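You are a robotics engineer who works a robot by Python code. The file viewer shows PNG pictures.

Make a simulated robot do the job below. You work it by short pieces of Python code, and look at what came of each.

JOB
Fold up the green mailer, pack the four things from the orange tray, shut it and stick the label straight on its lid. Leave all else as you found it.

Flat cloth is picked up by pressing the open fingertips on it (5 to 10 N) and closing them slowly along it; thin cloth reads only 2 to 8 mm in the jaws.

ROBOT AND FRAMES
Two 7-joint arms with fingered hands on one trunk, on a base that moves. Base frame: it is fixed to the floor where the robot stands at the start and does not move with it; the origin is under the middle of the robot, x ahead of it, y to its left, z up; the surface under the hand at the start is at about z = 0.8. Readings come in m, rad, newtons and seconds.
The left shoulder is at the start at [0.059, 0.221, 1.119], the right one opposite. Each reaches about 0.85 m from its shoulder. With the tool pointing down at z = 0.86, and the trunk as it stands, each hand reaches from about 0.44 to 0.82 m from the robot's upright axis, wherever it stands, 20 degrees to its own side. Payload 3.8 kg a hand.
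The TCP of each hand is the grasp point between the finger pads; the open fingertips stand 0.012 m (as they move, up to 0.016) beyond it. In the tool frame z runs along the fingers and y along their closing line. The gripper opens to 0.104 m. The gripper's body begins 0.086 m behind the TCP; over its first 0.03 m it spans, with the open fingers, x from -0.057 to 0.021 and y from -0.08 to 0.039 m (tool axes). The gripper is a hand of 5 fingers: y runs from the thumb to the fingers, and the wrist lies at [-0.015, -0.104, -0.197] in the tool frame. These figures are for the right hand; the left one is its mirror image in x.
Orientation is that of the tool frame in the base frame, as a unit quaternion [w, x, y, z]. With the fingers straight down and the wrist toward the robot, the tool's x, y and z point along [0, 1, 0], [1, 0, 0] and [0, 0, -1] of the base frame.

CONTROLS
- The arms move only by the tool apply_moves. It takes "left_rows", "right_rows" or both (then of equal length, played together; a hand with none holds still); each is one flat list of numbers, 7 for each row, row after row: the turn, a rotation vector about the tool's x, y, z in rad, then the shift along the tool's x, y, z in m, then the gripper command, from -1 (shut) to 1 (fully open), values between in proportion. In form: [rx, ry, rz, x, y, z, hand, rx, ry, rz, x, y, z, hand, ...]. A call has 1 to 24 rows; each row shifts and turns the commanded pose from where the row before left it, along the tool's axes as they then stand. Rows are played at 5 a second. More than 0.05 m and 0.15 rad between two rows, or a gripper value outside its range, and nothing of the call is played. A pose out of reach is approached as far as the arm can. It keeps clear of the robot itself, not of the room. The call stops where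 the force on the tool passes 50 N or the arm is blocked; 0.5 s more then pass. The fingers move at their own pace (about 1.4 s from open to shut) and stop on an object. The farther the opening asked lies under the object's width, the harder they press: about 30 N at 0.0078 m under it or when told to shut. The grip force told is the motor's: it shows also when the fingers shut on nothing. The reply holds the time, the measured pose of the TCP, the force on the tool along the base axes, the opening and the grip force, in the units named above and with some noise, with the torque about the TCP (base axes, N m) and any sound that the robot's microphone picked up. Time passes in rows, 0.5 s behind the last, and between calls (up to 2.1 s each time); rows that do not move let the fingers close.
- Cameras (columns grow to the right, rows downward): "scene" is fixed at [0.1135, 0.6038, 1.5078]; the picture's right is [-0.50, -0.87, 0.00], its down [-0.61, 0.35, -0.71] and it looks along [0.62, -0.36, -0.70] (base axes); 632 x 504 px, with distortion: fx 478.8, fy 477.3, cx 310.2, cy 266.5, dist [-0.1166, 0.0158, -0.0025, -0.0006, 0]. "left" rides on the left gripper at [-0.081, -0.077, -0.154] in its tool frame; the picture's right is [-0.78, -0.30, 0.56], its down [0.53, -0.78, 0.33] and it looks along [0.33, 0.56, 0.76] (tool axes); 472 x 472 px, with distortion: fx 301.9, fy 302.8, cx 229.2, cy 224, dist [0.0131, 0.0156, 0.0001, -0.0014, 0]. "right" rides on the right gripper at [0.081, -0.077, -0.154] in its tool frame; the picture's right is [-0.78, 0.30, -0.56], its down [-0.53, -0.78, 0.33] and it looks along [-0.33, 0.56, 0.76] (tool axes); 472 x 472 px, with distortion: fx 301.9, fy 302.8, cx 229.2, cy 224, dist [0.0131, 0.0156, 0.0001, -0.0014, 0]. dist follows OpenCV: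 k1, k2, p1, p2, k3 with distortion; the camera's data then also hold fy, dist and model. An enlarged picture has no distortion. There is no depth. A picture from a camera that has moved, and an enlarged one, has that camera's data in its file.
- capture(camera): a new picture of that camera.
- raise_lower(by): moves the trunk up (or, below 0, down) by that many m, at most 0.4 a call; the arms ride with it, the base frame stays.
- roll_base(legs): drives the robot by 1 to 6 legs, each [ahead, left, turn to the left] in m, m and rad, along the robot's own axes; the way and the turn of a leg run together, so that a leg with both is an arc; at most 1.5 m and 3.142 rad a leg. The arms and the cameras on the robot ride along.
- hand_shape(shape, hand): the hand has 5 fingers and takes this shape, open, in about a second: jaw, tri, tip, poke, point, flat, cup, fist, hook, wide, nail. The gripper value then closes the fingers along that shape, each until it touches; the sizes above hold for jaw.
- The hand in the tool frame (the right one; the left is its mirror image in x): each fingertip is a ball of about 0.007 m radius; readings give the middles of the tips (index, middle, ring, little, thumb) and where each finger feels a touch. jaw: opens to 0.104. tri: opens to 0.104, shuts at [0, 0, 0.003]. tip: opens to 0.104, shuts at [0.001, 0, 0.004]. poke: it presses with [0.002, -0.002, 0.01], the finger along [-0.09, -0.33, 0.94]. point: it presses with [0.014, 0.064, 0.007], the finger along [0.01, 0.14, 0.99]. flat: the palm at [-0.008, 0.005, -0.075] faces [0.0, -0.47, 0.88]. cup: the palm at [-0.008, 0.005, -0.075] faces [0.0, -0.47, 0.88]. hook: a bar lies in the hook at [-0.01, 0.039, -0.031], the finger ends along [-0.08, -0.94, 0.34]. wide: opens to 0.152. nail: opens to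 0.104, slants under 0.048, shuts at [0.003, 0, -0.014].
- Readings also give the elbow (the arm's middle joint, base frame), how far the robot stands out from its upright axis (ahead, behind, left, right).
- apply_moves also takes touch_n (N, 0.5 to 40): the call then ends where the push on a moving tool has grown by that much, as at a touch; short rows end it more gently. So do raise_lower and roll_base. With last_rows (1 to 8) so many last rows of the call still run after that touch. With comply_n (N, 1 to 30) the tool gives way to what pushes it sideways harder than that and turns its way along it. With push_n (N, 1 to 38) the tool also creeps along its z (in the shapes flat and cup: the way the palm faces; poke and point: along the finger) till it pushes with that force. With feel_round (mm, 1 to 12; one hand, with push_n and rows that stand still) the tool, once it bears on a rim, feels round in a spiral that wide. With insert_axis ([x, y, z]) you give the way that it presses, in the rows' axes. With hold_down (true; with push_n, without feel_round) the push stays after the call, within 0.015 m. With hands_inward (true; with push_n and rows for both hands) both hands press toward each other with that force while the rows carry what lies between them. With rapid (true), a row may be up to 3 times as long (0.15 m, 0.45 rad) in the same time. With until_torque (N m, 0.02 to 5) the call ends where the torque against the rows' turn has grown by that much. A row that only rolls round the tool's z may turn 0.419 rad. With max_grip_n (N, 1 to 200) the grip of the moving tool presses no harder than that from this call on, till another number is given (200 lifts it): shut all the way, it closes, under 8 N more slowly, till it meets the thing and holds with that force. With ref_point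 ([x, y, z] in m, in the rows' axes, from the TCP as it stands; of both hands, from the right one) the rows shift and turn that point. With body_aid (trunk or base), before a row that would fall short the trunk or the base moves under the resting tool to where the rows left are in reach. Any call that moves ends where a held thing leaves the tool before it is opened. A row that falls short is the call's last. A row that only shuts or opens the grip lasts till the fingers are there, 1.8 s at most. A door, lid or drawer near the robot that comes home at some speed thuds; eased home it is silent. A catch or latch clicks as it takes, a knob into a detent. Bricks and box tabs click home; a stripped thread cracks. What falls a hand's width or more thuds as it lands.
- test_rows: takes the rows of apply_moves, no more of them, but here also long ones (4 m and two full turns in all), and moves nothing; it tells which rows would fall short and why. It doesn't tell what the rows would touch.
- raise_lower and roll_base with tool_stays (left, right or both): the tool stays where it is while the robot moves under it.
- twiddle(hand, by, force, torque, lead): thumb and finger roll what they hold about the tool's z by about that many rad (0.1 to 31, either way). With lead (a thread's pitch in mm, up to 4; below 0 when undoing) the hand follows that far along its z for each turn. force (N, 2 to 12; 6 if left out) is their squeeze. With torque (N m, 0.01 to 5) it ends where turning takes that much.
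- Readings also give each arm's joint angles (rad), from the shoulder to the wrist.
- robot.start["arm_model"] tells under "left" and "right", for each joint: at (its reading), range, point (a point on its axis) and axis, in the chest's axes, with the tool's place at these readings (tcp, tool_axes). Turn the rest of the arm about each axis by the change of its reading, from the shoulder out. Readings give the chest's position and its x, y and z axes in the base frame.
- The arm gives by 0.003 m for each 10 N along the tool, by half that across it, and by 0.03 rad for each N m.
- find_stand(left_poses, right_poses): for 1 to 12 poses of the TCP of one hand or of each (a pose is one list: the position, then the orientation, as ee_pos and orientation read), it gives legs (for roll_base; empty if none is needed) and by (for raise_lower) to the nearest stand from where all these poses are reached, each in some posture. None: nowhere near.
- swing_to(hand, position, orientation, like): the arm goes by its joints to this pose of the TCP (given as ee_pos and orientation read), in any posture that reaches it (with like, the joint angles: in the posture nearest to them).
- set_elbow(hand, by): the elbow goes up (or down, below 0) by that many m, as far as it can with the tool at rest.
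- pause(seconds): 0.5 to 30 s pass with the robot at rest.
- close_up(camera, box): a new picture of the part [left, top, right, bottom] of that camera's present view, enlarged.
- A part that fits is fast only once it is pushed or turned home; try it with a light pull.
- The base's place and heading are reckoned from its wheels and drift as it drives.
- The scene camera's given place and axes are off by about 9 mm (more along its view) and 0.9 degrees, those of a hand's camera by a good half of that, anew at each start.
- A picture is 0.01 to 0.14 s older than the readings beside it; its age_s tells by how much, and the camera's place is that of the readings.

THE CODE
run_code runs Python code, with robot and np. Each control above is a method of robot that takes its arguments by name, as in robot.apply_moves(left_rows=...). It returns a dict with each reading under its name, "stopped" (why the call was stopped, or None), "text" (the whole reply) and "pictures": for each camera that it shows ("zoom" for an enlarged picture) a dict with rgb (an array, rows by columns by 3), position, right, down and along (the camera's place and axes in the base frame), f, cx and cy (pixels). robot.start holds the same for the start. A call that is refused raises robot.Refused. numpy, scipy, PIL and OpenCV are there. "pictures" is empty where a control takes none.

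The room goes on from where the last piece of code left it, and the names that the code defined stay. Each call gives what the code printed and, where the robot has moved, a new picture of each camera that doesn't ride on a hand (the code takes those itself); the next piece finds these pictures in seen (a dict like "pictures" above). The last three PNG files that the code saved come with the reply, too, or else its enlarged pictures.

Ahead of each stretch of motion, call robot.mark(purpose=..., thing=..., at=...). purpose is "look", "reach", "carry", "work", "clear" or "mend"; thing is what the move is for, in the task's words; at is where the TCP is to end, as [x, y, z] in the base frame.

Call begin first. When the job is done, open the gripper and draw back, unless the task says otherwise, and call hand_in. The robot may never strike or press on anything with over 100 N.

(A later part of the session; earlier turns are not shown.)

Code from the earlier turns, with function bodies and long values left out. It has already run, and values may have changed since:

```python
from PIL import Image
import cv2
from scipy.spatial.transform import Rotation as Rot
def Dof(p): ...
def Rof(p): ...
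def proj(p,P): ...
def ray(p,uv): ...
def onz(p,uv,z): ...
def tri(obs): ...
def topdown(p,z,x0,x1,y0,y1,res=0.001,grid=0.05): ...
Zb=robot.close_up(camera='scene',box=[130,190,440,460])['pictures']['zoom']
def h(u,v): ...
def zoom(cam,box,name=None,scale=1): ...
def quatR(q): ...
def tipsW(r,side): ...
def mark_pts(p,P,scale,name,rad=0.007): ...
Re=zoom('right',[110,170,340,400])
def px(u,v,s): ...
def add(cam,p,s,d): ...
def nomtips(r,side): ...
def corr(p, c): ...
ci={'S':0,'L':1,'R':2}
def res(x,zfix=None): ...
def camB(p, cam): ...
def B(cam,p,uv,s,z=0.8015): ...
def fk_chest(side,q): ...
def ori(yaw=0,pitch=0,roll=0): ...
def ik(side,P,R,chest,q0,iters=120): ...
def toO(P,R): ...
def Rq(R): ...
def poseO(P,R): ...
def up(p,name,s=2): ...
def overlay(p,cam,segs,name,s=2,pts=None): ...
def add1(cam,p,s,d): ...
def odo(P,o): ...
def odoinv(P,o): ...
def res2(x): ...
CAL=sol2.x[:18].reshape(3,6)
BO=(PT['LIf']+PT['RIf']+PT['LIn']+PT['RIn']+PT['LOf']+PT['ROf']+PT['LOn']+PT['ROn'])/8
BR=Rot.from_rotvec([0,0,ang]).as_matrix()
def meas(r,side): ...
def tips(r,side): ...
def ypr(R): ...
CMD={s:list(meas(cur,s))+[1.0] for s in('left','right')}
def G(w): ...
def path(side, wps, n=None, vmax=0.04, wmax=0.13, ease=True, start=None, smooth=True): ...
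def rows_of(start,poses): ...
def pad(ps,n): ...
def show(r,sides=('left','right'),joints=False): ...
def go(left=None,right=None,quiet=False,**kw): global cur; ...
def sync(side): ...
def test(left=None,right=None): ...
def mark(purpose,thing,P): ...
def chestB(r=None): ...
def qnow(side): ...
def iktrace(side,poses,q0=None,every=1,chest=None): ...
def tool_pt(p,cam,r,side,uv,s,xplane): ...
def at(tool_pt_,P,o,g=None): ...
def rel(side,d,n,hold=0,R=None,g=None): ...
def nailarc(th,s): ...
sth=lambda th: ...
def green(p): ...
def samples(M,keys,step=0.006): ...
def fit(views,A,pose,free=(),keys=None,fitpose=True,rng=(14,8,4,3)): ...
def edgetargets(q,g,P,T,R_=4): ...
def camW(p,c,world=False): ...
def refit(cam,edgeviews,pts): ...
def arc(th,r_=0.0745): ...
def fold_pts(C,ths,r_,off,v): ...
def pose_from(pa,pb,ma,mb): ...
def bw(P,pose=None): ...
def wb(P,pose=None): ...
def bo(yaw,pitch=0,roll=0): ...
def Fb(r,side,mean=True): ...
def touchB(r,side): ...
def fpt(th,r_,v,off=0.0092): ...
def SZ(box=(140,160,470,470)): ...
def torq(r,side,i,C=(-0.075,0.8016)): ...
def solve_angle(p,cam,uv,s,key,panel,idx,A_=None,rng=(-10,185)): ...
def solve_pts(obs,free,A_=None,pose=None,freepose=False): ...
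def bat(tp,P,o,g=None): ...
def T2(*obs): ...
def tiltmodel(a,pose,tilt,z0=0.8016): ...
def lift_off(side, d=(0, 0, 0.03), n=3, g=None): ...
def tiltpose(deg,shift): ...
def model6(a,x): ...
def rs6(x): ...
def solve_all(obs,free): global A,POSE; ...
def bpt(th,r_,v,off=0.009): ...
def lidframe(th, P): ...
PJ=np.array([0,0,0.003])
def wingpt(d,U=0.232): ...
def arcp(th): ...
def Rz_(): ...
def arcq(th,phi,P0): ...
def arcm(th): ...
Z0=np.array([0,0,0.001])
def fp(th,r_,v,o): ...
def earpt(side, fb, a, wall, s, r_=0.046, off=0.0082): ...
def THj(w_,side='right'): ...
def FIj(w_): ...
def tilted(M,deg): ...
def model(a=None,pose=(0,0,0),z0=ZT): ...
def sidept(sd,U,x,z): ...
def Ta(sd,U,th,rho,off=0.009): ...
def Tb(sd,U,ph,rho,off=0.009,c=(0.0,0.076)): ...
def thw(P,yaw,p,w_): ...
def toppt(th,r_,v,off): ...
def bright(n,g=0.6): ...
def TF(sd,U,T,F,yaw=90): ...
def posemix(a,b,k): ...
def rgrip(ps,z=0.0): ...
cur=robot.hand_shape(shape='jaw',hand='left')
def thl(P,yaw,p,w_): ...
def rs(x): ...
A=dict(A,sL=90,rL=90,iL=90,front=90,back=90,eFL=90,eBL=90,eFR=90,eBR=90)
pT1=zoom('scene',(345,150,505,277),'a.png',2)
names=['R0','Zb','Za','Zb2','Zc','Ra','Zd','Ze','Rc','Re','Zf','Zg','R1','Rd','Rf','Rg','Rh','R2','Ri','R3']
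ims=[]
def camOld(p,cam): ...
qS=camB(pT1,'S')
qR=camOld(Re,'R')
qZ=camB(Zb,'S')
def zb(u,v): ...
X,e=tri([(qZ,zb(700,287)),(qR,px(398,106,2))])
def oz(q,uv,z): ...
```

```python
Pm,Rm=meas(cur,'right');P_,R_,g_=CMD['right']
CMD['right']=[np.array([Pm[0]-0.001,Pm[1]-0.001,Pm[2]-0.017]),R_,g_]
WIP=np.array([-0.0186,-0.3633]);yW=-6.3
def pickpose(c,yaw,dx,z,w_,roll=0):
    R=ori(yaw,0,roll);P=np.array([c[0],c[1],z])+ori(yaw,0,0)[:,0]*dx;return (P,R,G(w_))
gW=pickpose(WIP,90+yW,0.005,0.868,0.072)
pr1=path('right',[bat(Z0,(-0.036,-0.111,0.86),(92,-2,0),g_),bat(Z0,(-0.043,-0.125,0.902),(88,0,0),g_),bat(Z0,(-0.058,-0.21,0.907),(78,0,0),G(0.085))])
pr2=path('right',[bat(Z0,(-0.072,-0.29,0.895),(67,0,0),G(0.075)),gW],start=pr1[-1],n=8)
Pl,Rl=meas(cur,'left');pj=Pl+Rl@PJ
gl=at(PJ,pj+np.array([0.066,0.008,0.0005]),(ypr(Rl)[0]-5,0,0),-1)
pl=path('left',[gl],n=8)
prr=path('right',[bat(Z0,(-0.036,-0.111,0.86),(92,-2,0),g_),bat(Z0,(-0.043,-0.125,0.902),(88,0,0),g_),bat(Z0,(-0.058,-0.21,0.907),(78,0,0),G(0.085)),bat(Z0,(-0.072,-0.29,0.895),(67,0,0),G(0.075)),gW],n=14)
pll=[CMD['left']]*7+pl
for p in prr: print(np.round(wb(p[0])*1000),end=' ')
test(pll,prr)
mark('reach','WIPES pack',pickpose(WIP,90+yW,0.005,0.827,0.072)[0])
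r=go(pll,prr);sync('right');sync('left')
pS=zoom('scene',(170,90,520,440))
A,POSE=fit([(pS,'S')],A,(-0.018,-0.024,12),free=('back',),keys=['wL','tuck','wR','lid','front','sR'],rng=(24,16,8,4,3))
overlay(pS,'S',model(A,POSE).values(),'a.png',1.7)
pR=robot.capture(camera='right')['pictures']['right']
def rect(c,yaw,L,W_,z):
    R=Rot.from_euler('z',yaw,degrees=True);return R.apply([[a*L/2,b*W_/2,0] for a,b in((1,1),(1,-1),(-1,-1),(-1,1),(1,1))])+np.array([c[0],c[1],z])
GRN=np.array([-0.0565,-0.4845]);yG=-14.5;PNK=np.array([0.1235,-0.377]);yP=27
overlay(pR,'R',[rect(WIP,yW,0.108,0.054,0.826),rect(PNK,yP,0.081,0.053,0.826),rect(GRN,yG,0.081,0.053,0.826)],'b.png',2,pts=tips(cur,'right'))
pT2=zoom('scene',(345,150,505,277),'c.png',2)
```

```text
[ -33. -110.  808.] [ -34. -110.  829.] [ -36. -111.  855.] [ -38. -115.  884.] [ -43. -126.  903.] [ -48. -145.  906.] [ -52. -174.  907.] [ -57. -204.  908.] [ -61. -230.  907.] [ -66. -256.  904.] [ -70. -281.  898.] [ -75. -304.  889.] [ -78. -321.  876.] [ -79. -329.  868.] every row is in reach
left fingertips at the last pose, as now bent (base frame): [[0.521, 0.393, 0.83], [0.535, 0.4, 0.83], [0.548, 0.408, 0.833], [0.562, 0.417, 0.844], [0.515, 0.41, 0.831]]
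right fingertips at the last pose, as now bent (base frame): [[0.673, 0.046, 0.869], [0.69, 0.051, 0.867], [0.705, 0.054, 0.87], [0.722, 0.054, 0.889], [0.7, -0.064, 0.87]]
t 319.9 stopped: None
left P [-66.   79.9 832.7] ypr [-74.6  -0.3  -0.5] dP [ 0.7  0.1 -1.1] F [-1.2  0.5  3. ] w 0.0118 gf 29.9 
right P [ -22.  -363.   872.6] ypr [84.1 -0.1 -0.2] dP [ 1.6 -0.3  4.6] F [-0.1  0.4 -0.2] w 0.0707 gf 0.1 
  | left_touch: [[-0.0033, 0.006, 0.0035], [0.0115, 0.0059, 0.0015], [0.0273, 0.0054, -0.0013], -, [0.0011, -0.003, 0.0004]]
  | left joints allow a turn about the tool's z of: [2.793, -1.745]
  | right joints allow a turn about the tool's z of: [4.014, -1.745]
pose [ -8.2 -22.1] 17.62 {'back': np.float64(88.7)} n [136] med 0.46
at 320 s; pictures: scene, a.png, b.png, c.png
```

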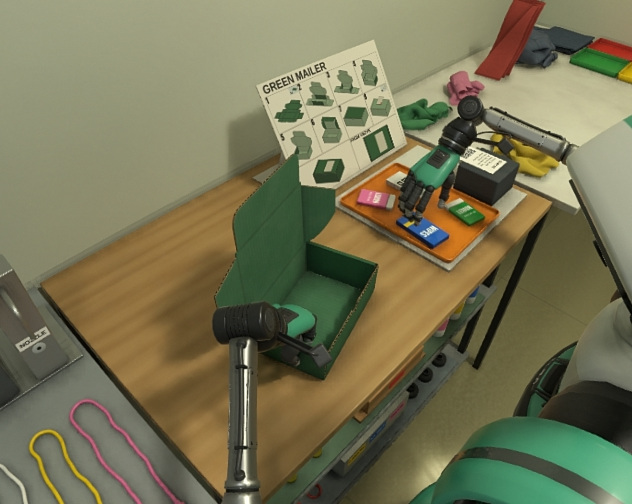

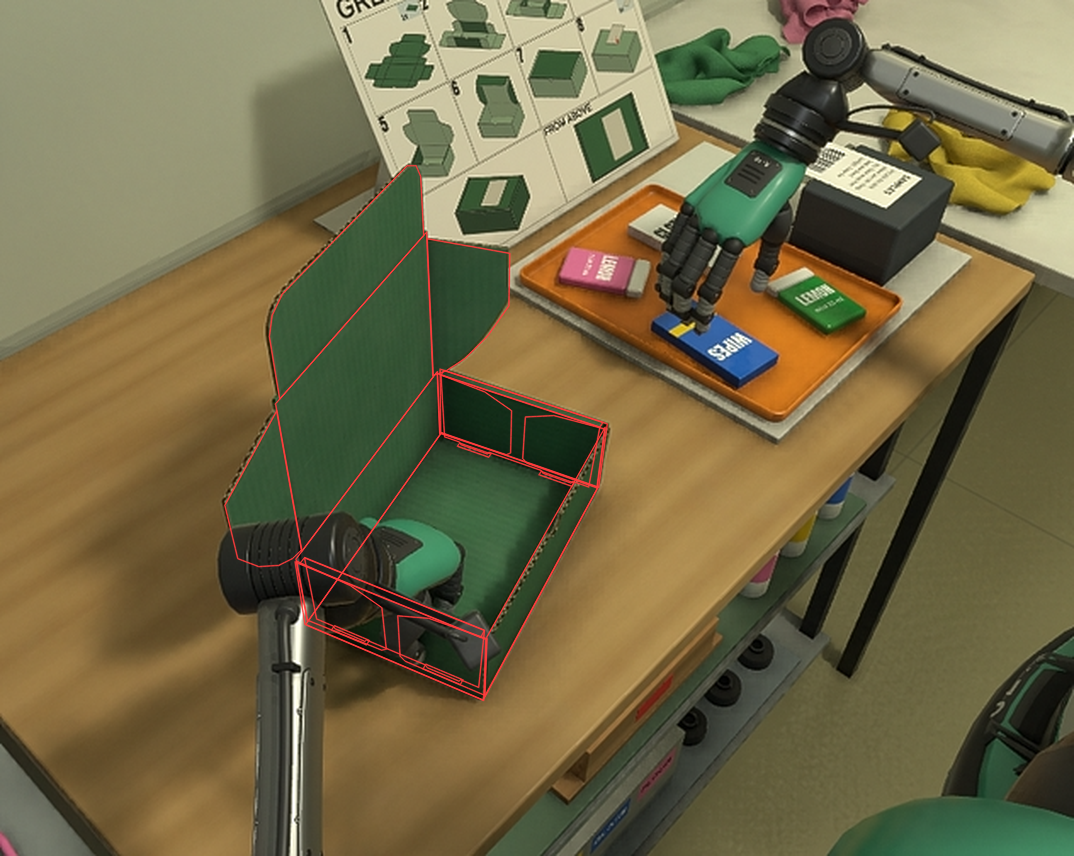

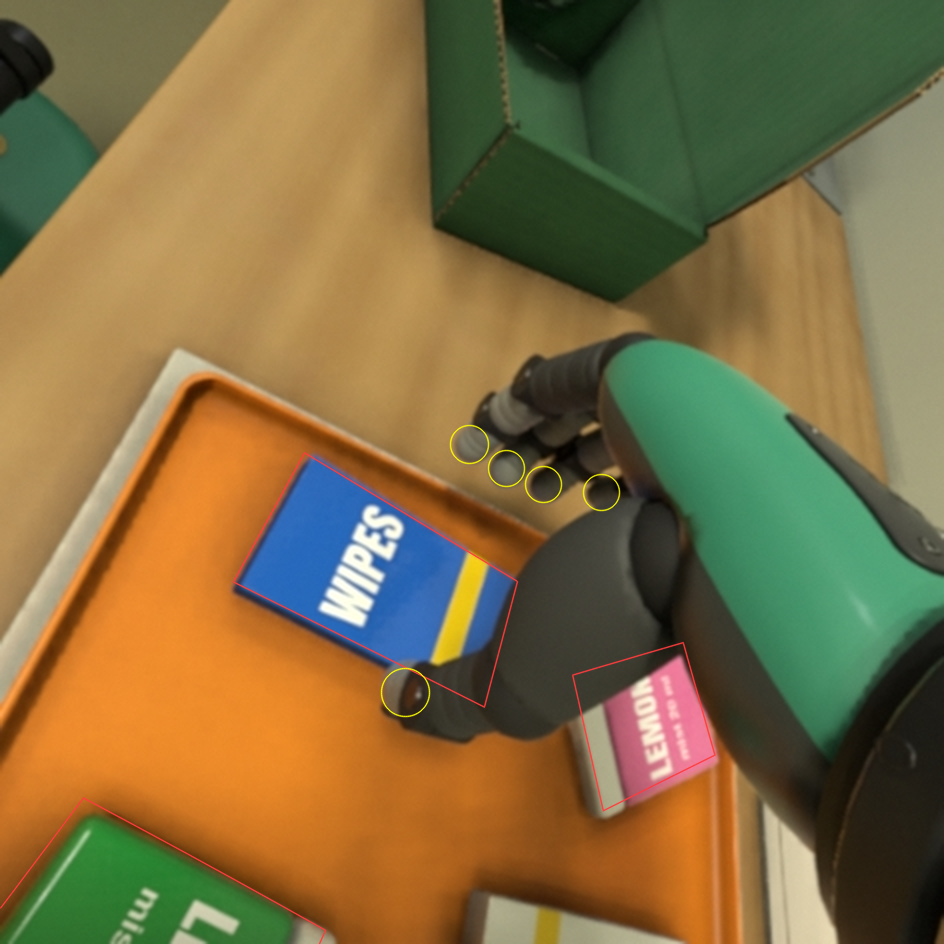

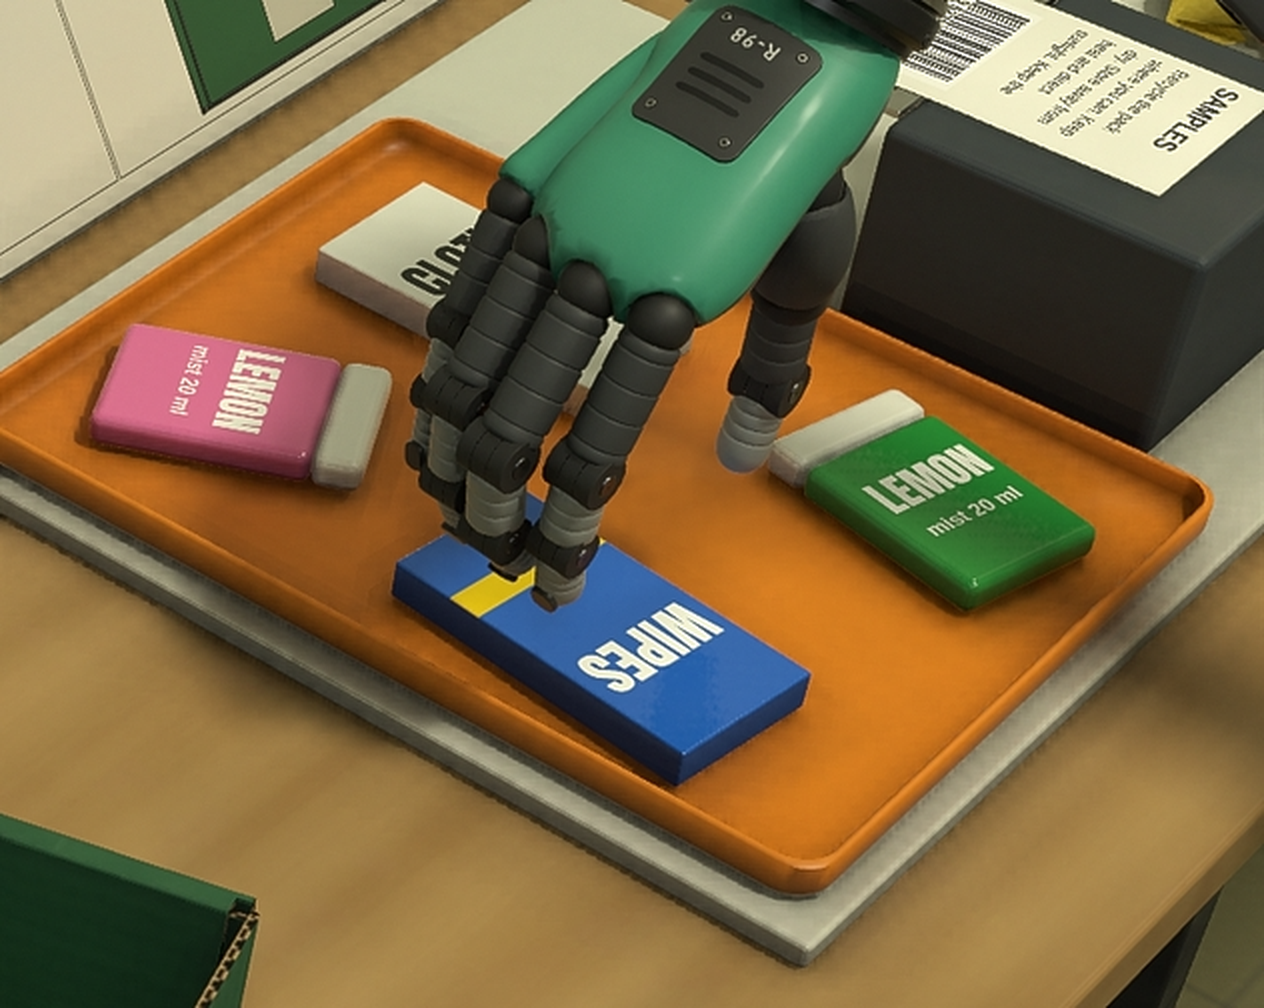

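```python
pS=robot.capture(camera='scene')['pictures']['scene']
Image.fromarray(pS['rgb']).resize((1264,1008),Image.LANCZOS).save('s.png')
pR=robot.capture(camera='right')['pictures']['right']
overlay(pR,'R',[rect(WIP,yW,0.108,0.054,0.826),rect(GRN,yG,0.081,0.053,0.826),rect(PNK,yP,0.081,0.053,0.826)],'r.png',2)
print(WIP,GRN,PNK)
```

```text
[-0.0186 -0.3633] [-0.0565 -0.4845] [ 0.1235 -0.377 ]
at 320 s; pictures: s.png, r.png
```

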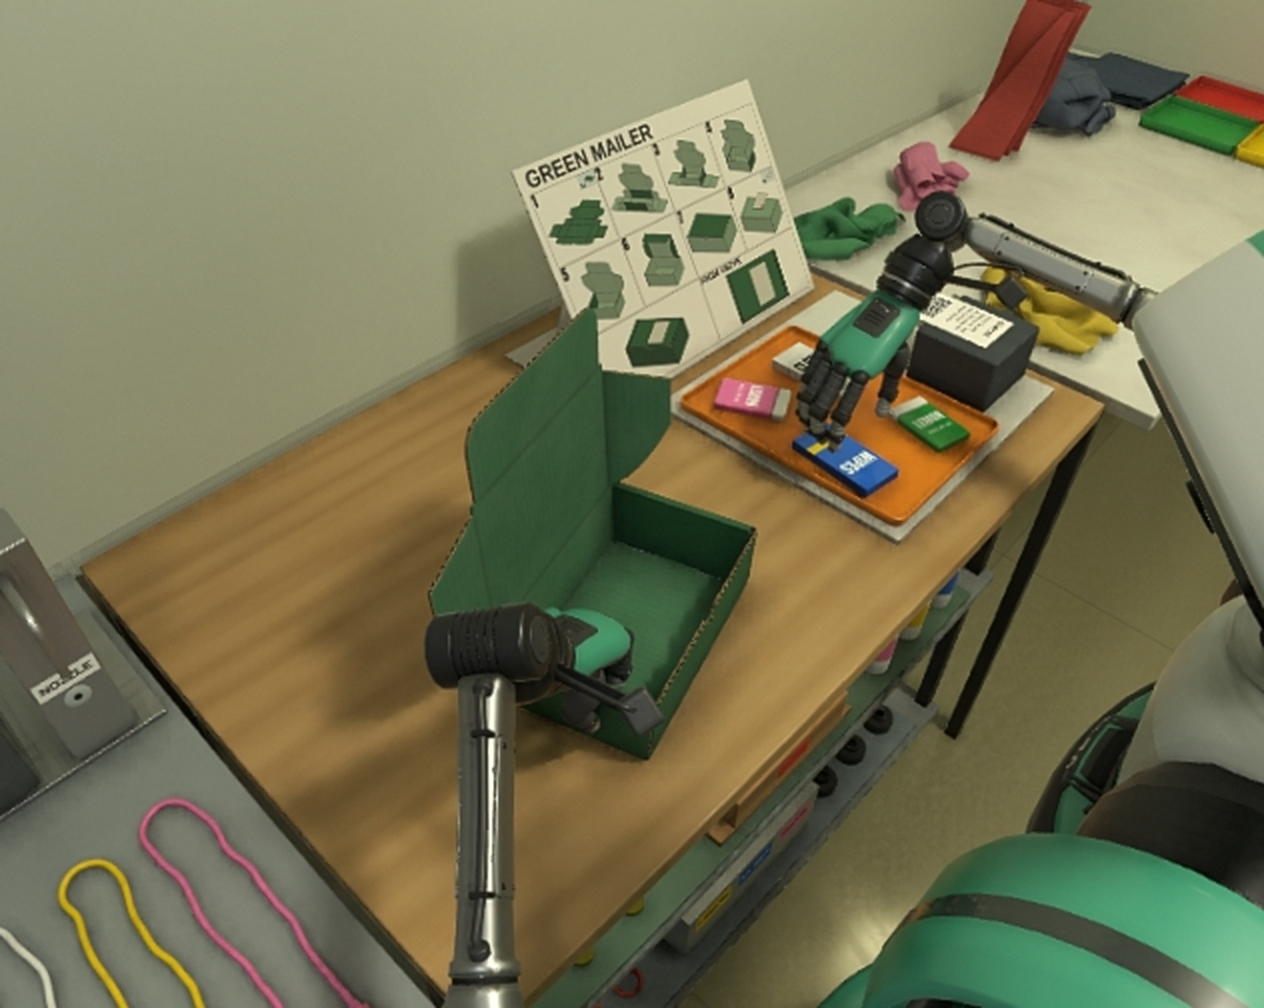

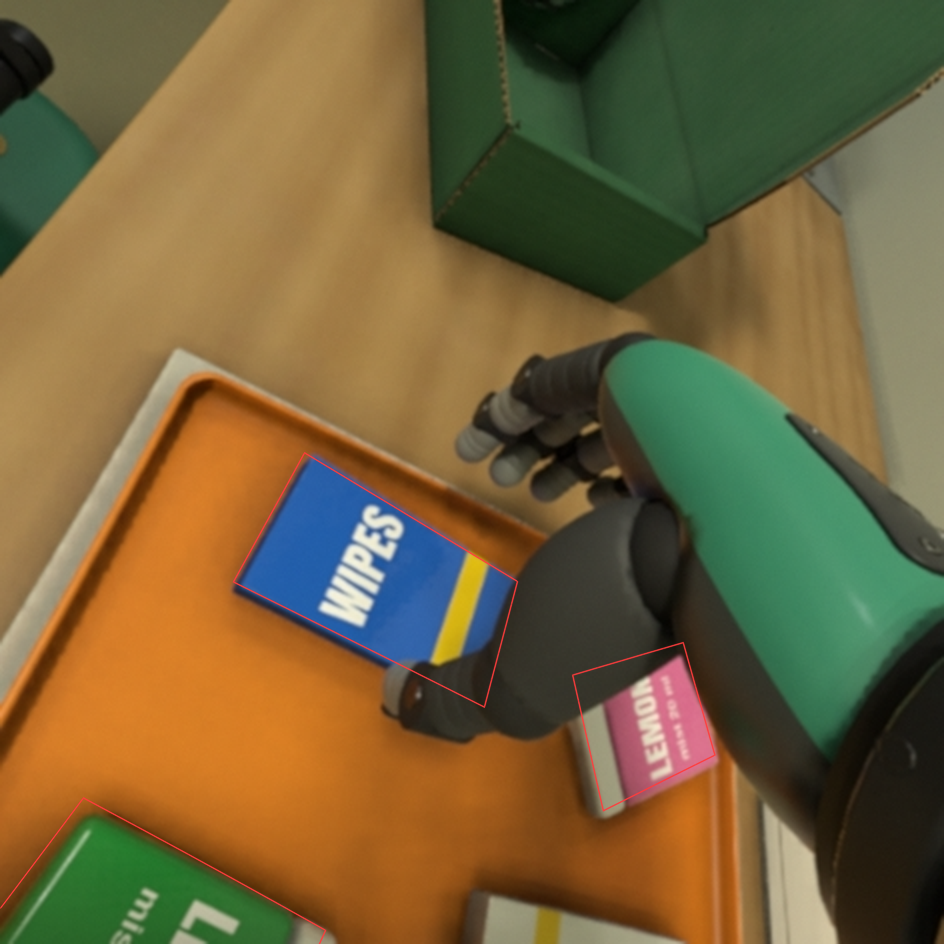

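```python
print(cur['right_fingertips'],cur['right_gripper_width'])
print(np.round(tips(cur,'right')*1000,1))
print(camB(pS,'S')['position'])
Pw=bw([0.035,0.235,1.02])
pl=path('left',[(None,None,G(0.036)),(CMD['left'][0]+[0,0,0.075],None,None),(bw([-0.01,0.19,0.97]),bo(-88,35),G(0.06)),(Pw,bo(-82,72),G(0.085))])
print(len(pl));iktrace('left',pl,every=3)
pz=zoom('scene',(240,30,420,210),'card.png',2)
```

```text
[[0.006, 0.0429, 0.0043], [-0.0115, 0.043, 0.0036], [-0.0269, 0.044, 0.0002], [-0.0433, 0.0452, -0.0138], [-0.0005, -0.0443, 0.0032]] 0.0707
[[ -23.5 -319.8  868.2]
 [  -6.1 -321.5  868.9]
 [   9.3 -322.   872.4]
 [  25.7 -322.5  886.5]
 [ -26.  -407.2  869.5]]
[-0.40435966  0.39970386  1.51093624]
16
0 [-0.066  0.08   0.833] [-75.  -0.  -1.] e0.000 [ 0.88  0.75 -0.8   1.91  1.32 -1.26 -0.46] elb [-0.31  0.41  0.96] wr [-0.08  0.18  1.03] d0.407
3 [-0.066  0.08   0.858] [-75.  -0.  -1.] e0.000 [ 1.09  0.85 -0.99  1.93  1.45 -1.17 -0.41] elb [-0.3   0.43  1.  ] wr [-0.08  0.18  1.06] d0.402
6 [-0.069  0.099  0.938] [-73.  13.  -0.] e0.000 [ 1.06  1.04 -0.83  2.04  1.72 -1.03 -0.49] elb [-0.33  0.46  1.03] wr [-0.1   0.24  1.11] d0.376
9 [-0.075  0.156  0.97 ] [-70.  35.   0.] e0.000 [ 0.34  0.85  0.01  2.06  1.87 -1.13 -0.8 ] elb [-0.41  0.44  0.93] wr [-0.13  0.35  1.07] d0.370
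12 [-0.064  0.191  1.001] [-67.  56.   0.] e0.000 [ 0.27  0.43  0.32  1.98  1.92 -1.31 -0.98] elb [-0.42  0.35  0.86] wr [-0.14  0.4   1.02] d0.392
15 [-0.046  0.212  1.02 ] [-64.  72.   0.] e0.000 [ 0.32  0.24  0.42  1.86  2.   -1.35 -1.09] elb [-0.4   0.3   0.84] wr [-0.13  0.42  0.98] d0.420
at 320 s; pictures: card.png
```

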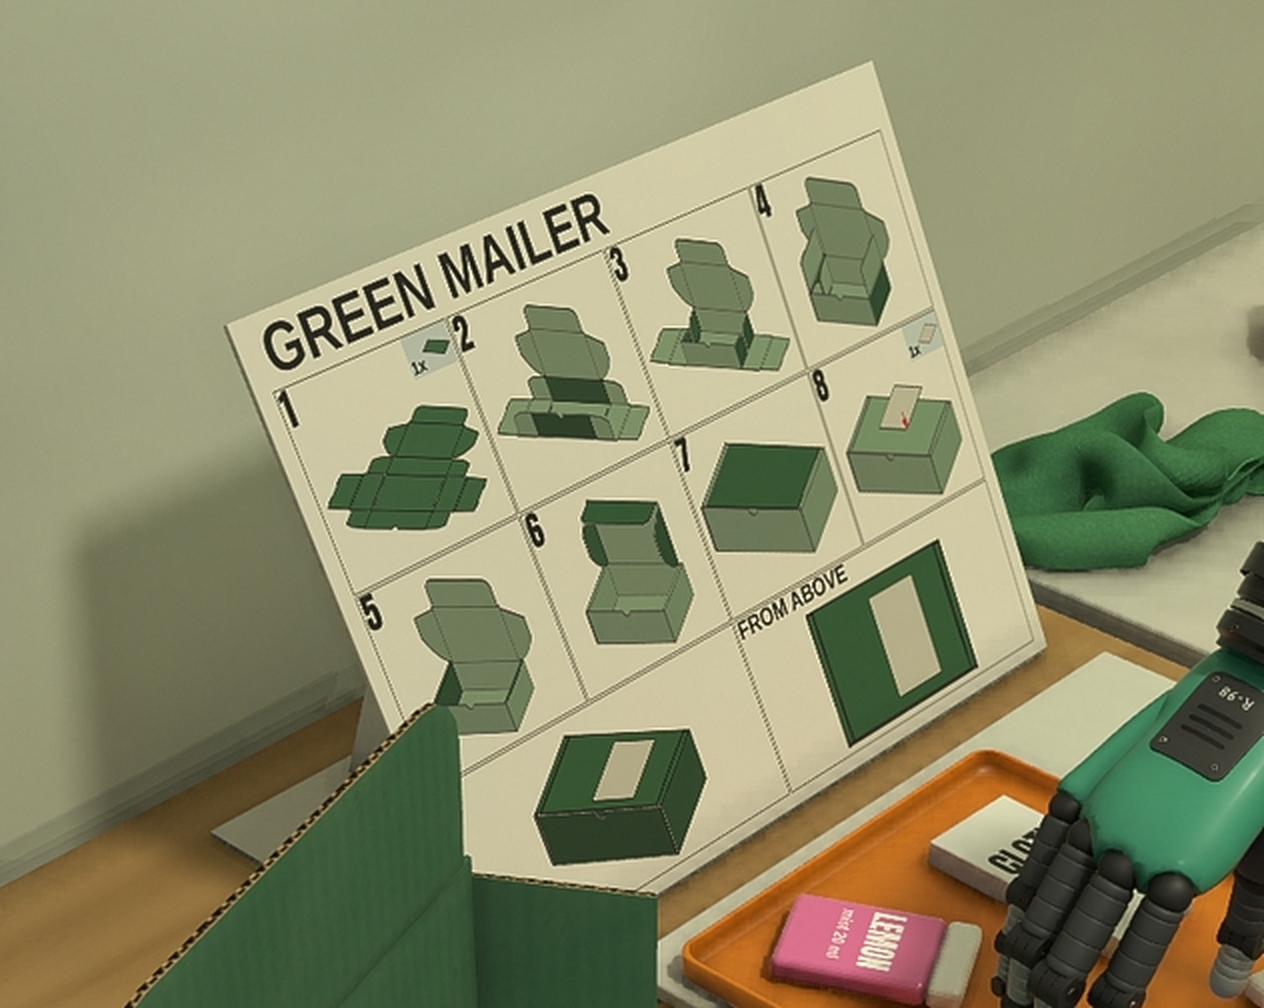

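```python
WIP=np.array([-0.0186,-0.3640])
P0=CMD['left'][0]
pl=path('left',[(None,None,G(0.034))],n=3,ease=False)
pl+=path('left',[(P0+[0,0,0.072],None,None),(bw([-0.01,0.19,0.97]),bo(-88,35),G(0.06)),(Pw,bo(-82,72),G(0.085))],start=pl[-1])
tg=pickpose(WIP,83.7,0.005,0.8315,0.072)
pr=[CMD['right']]*(len(pl)-7)+path('right',[tg],n=7)
mark('reach','WIPES from the orange tray',tg[0])
r=go(pl,pr)
r=go(right=rel('right',[0,0,-0.0075],3),touch_n=2)
print(np.round(tips(r,'right')*1000,1),r.get('right_touch'))
pR=robot.capture(camera='right')['pictures']['right'];overlay(pR,'R',[rect(WIP,yW,0.108,0.054,0.826)],'r.png',2)
pL=robot.capture(camera='left')['pictures']['left'];pS=robot.capture(camera='scene')['pictures']['scene']
A,POSE=fit([(pS,'S'),(pL,'L'),(pR,'R')],A,POSE,free=('wR','lid','back'),keys=['front','back','lid','tuck','wL','wR','sL','sR'])
overlay(pL,'L',model(A,POSE,0.8015).values(),'l.png',2)
```

```text
t 325.5 stopped: None
left P [ -48.2  212.8 1018.9] ypr [-64.5  71.9   0.3] dP [-2.2  0.4 -1.1] F [-0.8  0.5 -0.7] w 0.0841 gf 0.1 
right P [ -25.  -362.7  834.4] ypr [83.6  0.6  0.2] dP [-1.4  0.8  2.9] F [-0.  -1.6  4.8] w 0.0717 gf 0.0 
  | right_touch: [[0.0103, 0.0471, 0.0117], -, -, -, -]
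  | left joints allow a turn about the tool's z of: [2.269, -1.047]
  | right joints allow a turn about the tool's z of: [4.014, -1.745]
t 326.3 stopped: stopped in row 2 (right hand): the force on the tool changed by as much as was asked; the commanded pose now lies on the row's line, as far along as the tool got
right P [ -24.9 -362.5  834.1] ypr [83.6  0.4  0.3] dP [-1.3  1.  10.1] F [ 0.1  0.5 -0.1] w 0.0699 gf 0.1 
  | right_touch: [[0.01, 0.0455, 0.0111], -, -, -, -]
  | right joints allow a turn about the tool's z of: [4.014, -1.745]
  | stopped in row 2 (right hand): the force on the tool changed by as much as was asked; the commanded pose now lies on the row's line, as far along as the tool got
[[ -26.1 -319.1  830.1]
 [  -8.7 -321.   830.7]
 [   6.7 -321.7  834. ]
 [  23.2 -322.4  848. ]
 [ -29.3 -406.5  830.6]] [[0.01, 0.0455, 0.0111], None, None, None, None]
pose [ -6.9 -21.6] 17.7 {'wR': np.float64(48.5), 'lid': np.float64(0.7), 'back': np.float64(88.4)} n [190, 36, 94] med 0.5
at 326 s; pictures: scene, r.png, l.png
```

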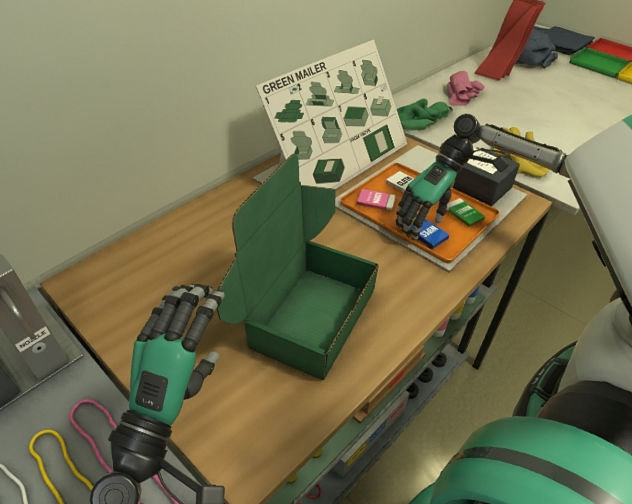

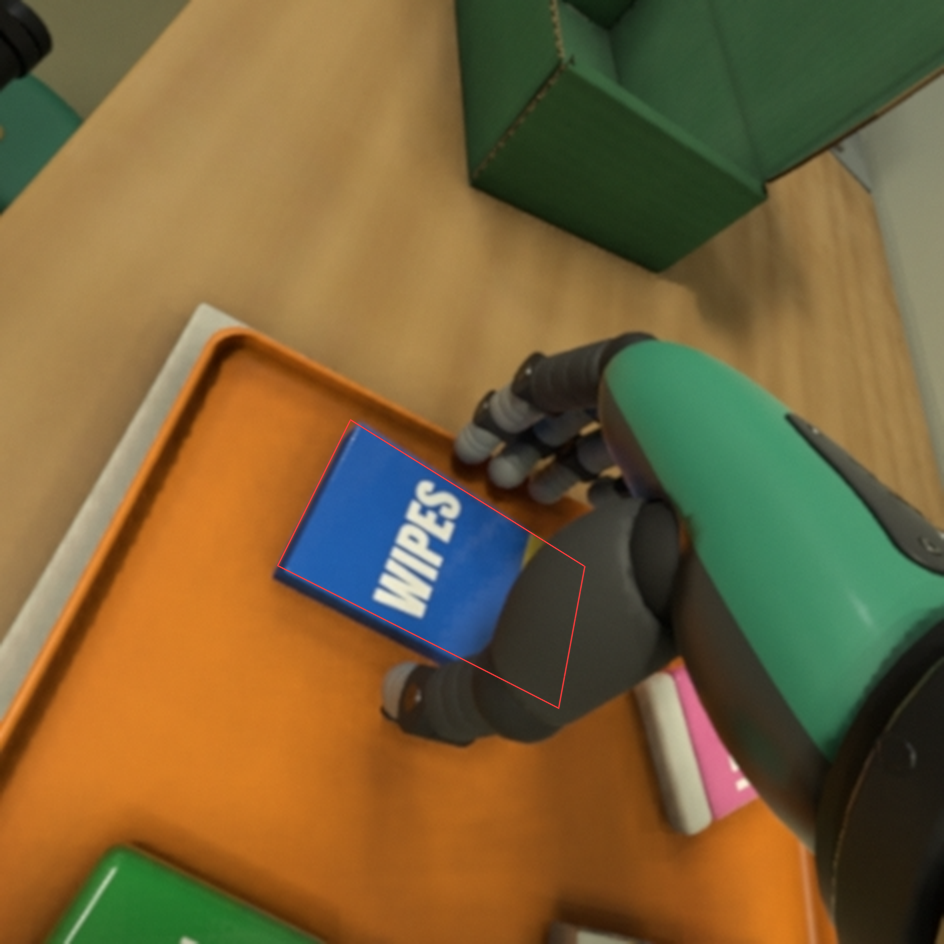

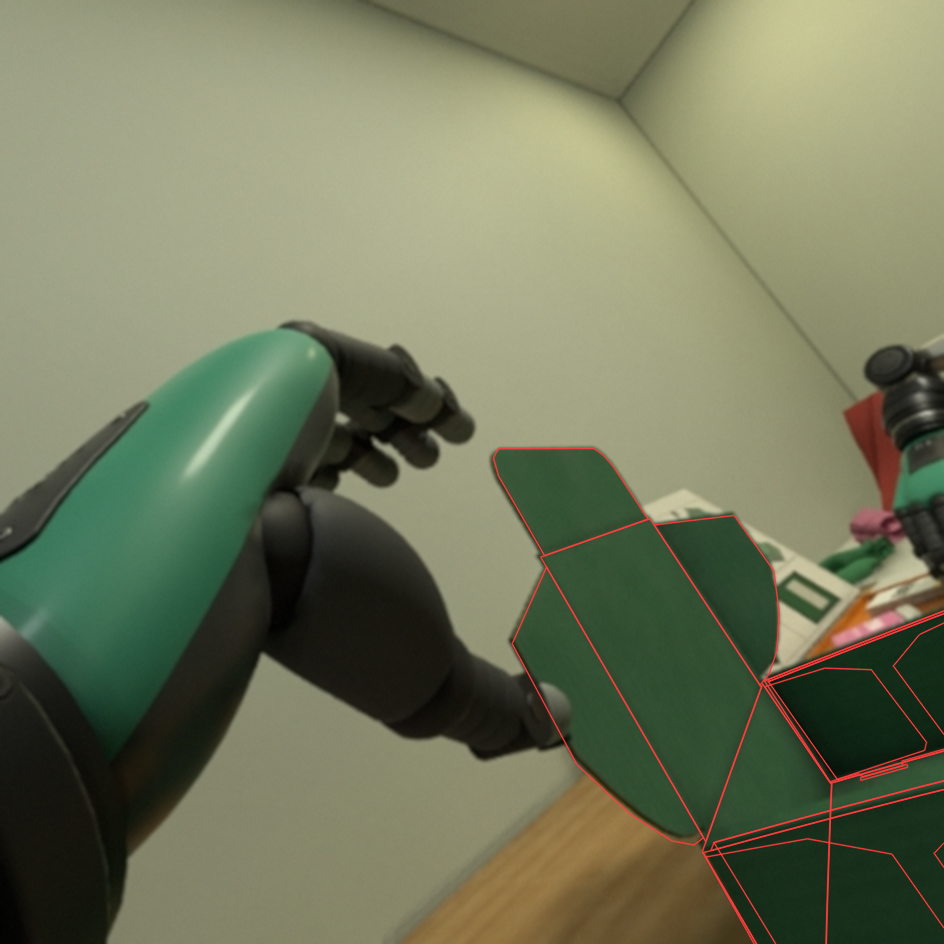

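```python
sync('right')
tg=pickpose(WIP+[0,-0.002],83.7,0.005,0.8335,0.063)
r=go(right=path('right',[tg],n=2,ease=False)+path('right',[(tg[0]+[0,0,-0.009],None,None)],n=3,ease=False,start=list(tg)),touch_n=2)
print(np.round(tips(r,'right')*1000,1),r.get('right_touch'))
pR=robot.capture(camera='right')['pictures']['right'];overlay(pR,'R',[rect(WIP,yW,0.108,0.054,0.826)],'r.png',2)
```

```text
t 327.6 stopped: stopped in row 4 (right hand): the force on the tool changed by as much as was asked; the commanded pose now lies on the row's line, as far along as the tool got
right P [ -21.6 -365.4  832.9] ypr [83.4 -0.4  0.4] dP [1.9 0.  8.4] F [ 0.1 -0.  -0.1] w 0.0675 gf 0.0 
  | right joints allow a turn about the tool's z of: [4.014, -1.745]
  | stopped in row 4 (right hand): the force on the tool changed by as much as was asked; the commanded pose now lies on the row's line, as far along as the tool got
[[ -23.8 -322.6  829.1]
 [  -6.4 -327.   827.6]
 [   9.3 -328.9  832.6]
 [  26.1 -330.3  844.6]
 [ -26.5 -407.2  830.2]] None
at 328 s; pictures: scene, r.png
```

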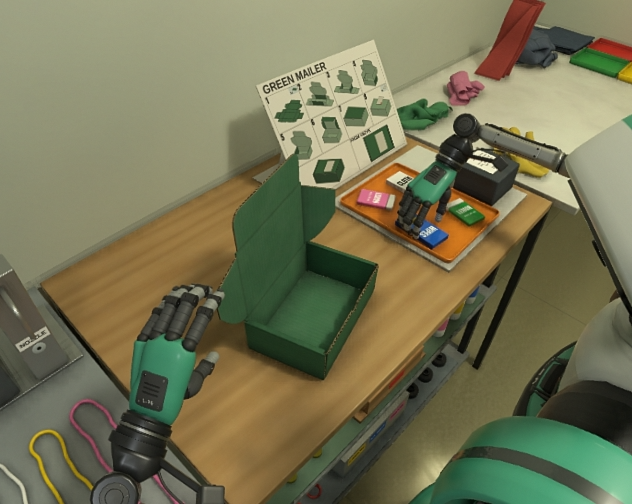

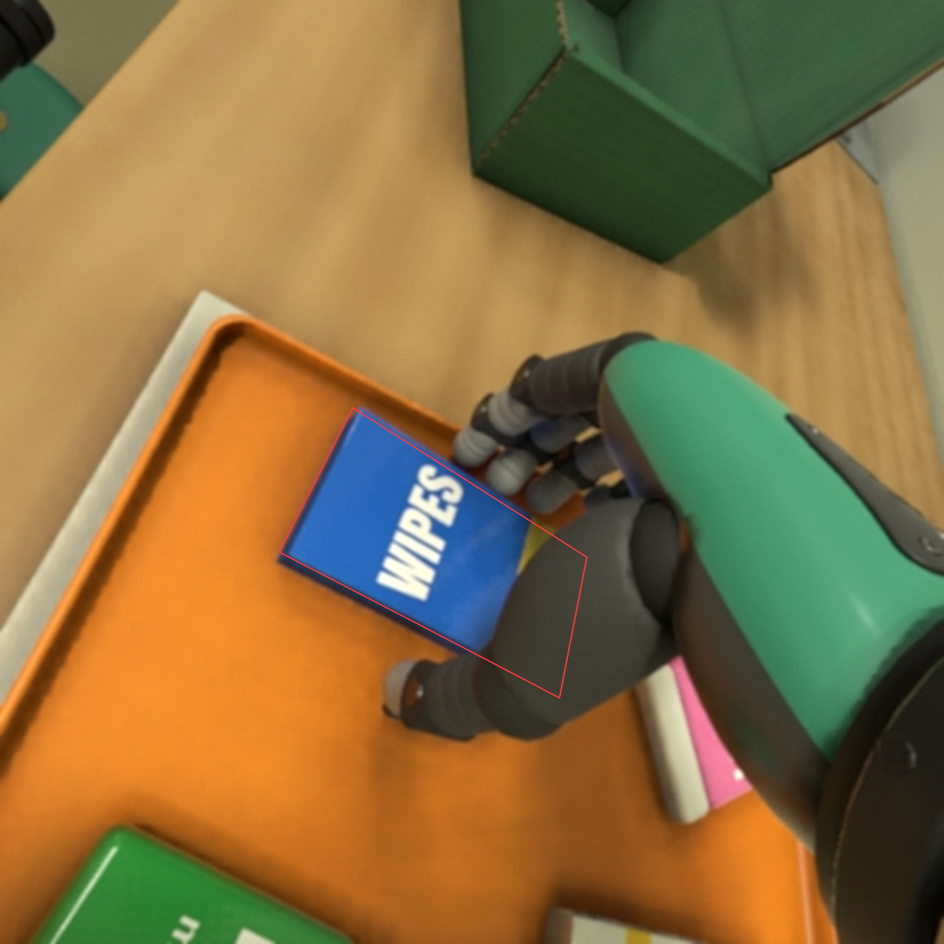

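```python
sync('right')
tg=pickpose(WIP+[0,-0.0052],83.7,0.004,0.833,0.0685)
r=go(right=path('right',[tg],n=2,ease=False)+path('right',[(tg[0]+[0,0,-0.0085],None,None)],n=3,ease=False,start=list(tg)),touch_n=2.5)
print(np.round(tips(r,'right')*1000,1),r.get('right_touch'))
pR=robot.capture(camera='right')['pictures']['right'];overlay(pR,'R',[rect(WIP,yW,0.108,0.054,0.826)],'r.png',2)
```

```text
t 328.9 stopped: None
right P [ -22.9 -370.   825.1] ypr [83.4 -0.1 -0.1] dP [-0.3 -1.2  0.6] F [-0.8 -0.2  1.7] w 0.0685 gf 0.0 
  | right_touch: [-, [-0.0079, 0.0415, 0.0116], -, -, -]
  | right joints allow a turn about the tool's z of: [4.014, -1.745]
[[ -25.  -327.1  821.5]
 [  -7.6 -331.1  821. ]
 [   8.8 -333.2  825. ]
 [  24.2 -331.9  838.5]
 [ -27.7 -411.7  822.2]] [None, [-0.0079, 0.0415, 0.0116], None, None, None]
at 329 s; pictures: scene, r.png
```

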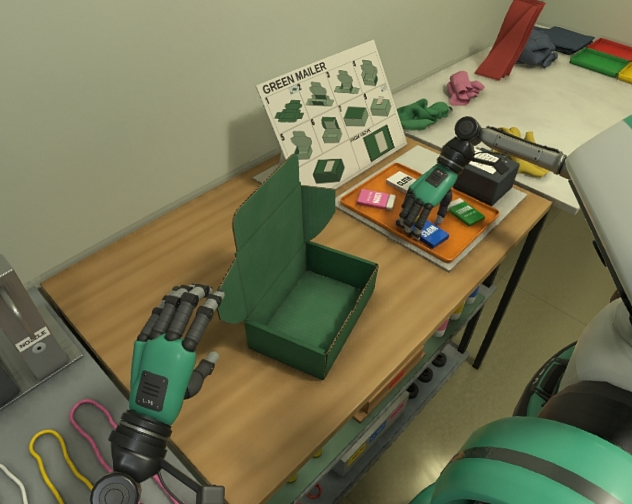

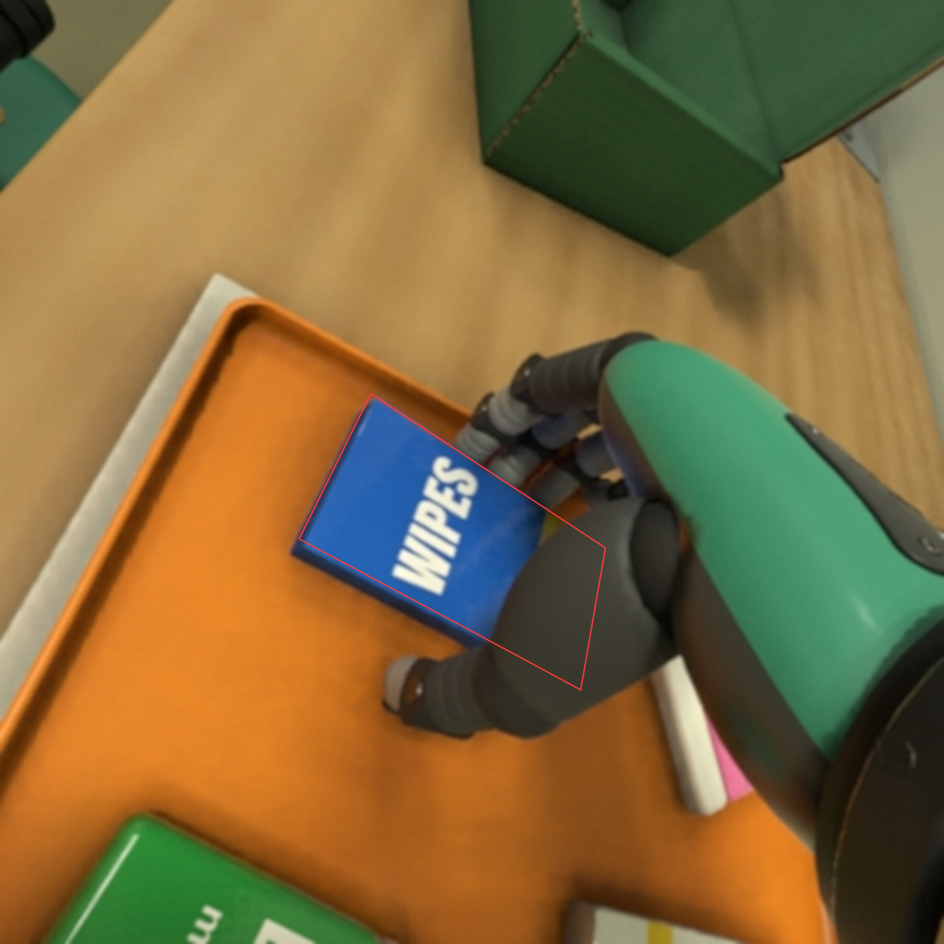

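```python
tg=pickpose(WIP+[0,-0.002],83.7,0.004,0.826,0.0)
ps=path('right',[(tg[0],tg[1],G(0.045))],n=2,ease=False);ps+=[[ps[-1][0],ps[-1][1],-1.0]]
r=go(right=ps,max_grip_n=15)
print(cur['right_fingertips'],r.get('right_touch'))
pR=robot.capture(camera='right')['pictures']['right'];overlay(pR,'R',[rect(WIP,yW,0.108,0.054,0.826)],'r.png',2)
```

```text
t 330.1 stopped: None
right P [ -22.9 -365.1  826.4] ypr [84.  -0.1 -0.1] dP [-0.3  0.5  0.4] F [-0.3  0.1 -0.3] w 0.0499 gf 14.5 
  | right_touch: [[0.0056, 0.0281, 0.0034], [-0.0114, 0.0278, 0.004], [-0.0281, 0.0268, -0.0007], -, [0.0012, -0.0272, 0.0029]]
  | right joints allow a turn about the tool's z of: [4.014, -1.745]
[[0.006, 0.0326, 0.0041], [-0.0113, 0.0329, 0.0038], [-0.0289, 0.0327, 0.0004], [-0.0422, 0.0286, -0.0114], [0.001, -0.0325, 0.0026]] [[0.0056, 0.0281, 0.0034], [-0.0114, 0.0278, 0.004], [-0.0281, 0.0268, -0.0007], None, [0.0012, -0.0272, 0.0029]]
at 330 s; pictures: scene, r.png
```

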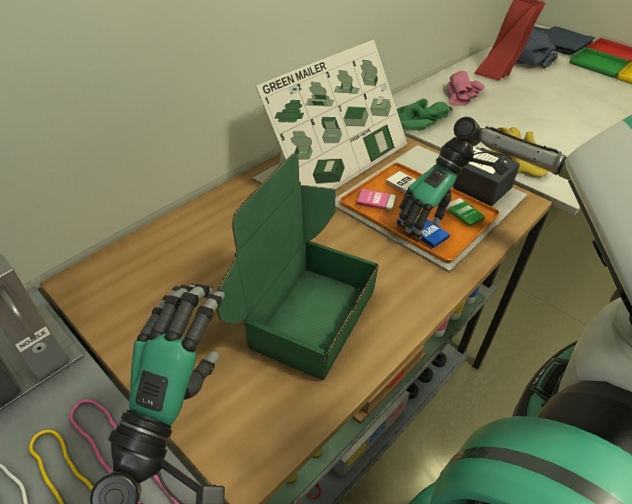

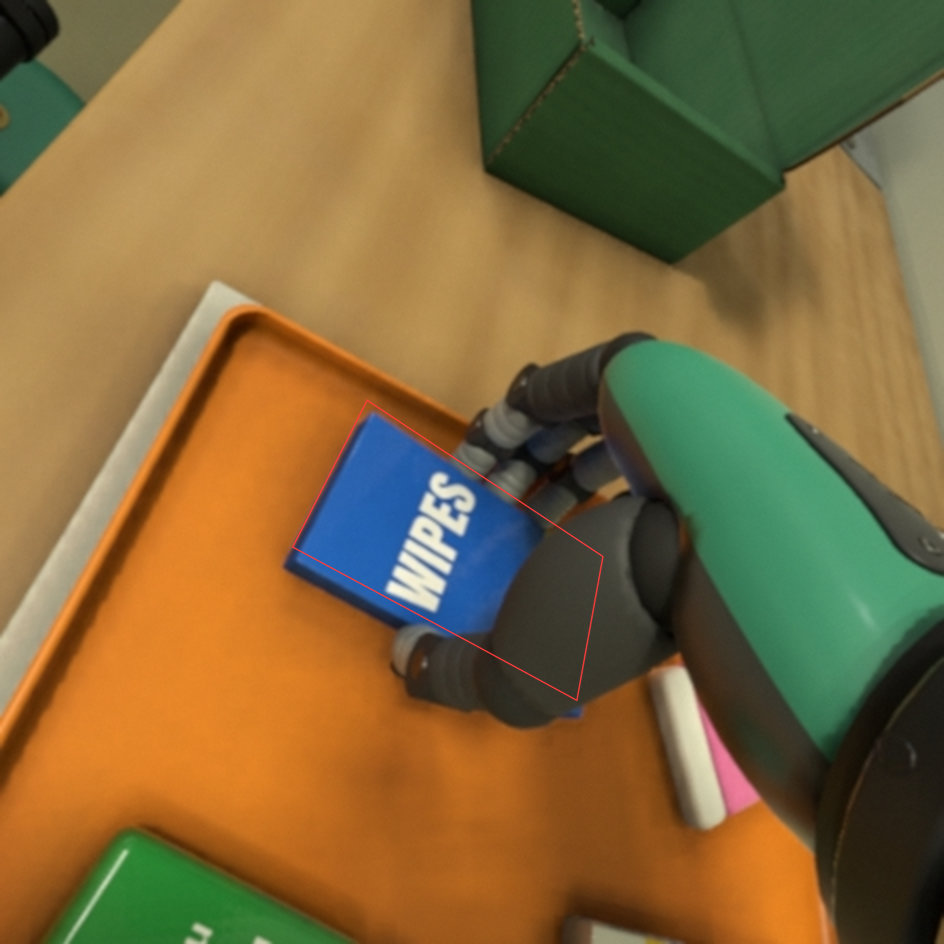

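```python
P0=CMD['right'][0];dest=bw([0.005,0.046,0.8148])
ps=path('right',[(P0+[0,0,0.035],None,None),(bw([-0.100,-0.262,0.908]),ori(72),None),(bw([-0.062,-0.145,0.912]),ori(48),None),(bw([-0.012,-0.005,0.91]),bo(4),None),(bw([0.005,0.046,0.885]),bo(0),None),(dest+[0,0,0.012],None,None)],vmax=0.035)
ps+=path('right',[(dest,None,None)],n=2,ease=False,start=ps[-1])
print(len(ps));iktrace('right',ps,every=4)
mark('carry','WIPES into the mailer',dest)
r=go(right=ps)
pR=robot.capture(camera='right')['pictures']['right'];overlay(pR,'R',model(A,POSE,0.8015).values(),'r.png',2)
pT=zoom('scene',(335,140,515,284),'t.png',2)
```

```text
19
0 [-0.023 -0.366  0.84 ] [84. -0.  0.] e0.000 [ 1.04  1.14 -0.83  1.34  1.92 -1.46 -1.39] elb [-0.35 -0.48  1.04] wr [-0.02 -0.47  1.04] d0.522
4 [-0.022 -0.28   0.909] [68. -0.  0.] e0.000 [ 1.1   1.2  -0.82  1.71  1.83 -1.27 -0.8 ] elb [-0.36 -0.49  1.06] wr [-0.05 -0.38  1.11] d0.452
8 [-0.021 -0.148  0.912] [43. -0.  0.] e0.000 [ 1.24  1.05 -1.02  2.01  1.3  -1.13  0.15] elb [-0.32 -0.46  1.05] wr [-0.09 -0.23  1.11] d0.383
12 [-0.017 -0.016  0.908] [21. -0.  0.] e0.000 [ 1.56  0.65 -1.41  1.97  0.92 -1.29  0.99] elb [-0.22 -0.37  1.08] wr [-0.11 -0.07  1.11] d0.393
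16 [-0.016  0.024  0.827] [18. -0.  0.] e0.000 [ 1.41  0.5  -1.49  1.85  0.7  -1.26  1.12] elb [-0.21 -0.33  1.03] wr [-0.11 -0.02  1.02] d0.422
18 [-0.016  0.024  0.815] [18. -0.  0.] e0.000 [ 1.36  0.5  -1.46  1.84  0.65 -1.26  1.1 ] elb [-0.22 -0.33  1.02] wr [-0.11 -0.02  1.01] d0.424
t 334.2 stopped: None
right P [-17.6  23.9 815.9] ypr [18.   0.4 -0. ] dP [-1.5  0.2  1.1] F [-0.9 -1.5  2.8] w 0.0491 gf 14.5 
  | right_touch: [[0.0067, 0.0271, 0.0047], [-0.0119, 0.0279, 0.0033], [-0.0276, 0.0274, 0.0009], -, [-0.0009, -0.0285, 0.0032]]
  | right joints allow a turn about the tool's z of: [1.047, -2.793]
at 334 s; pictures: scene, r.png, t.png
```

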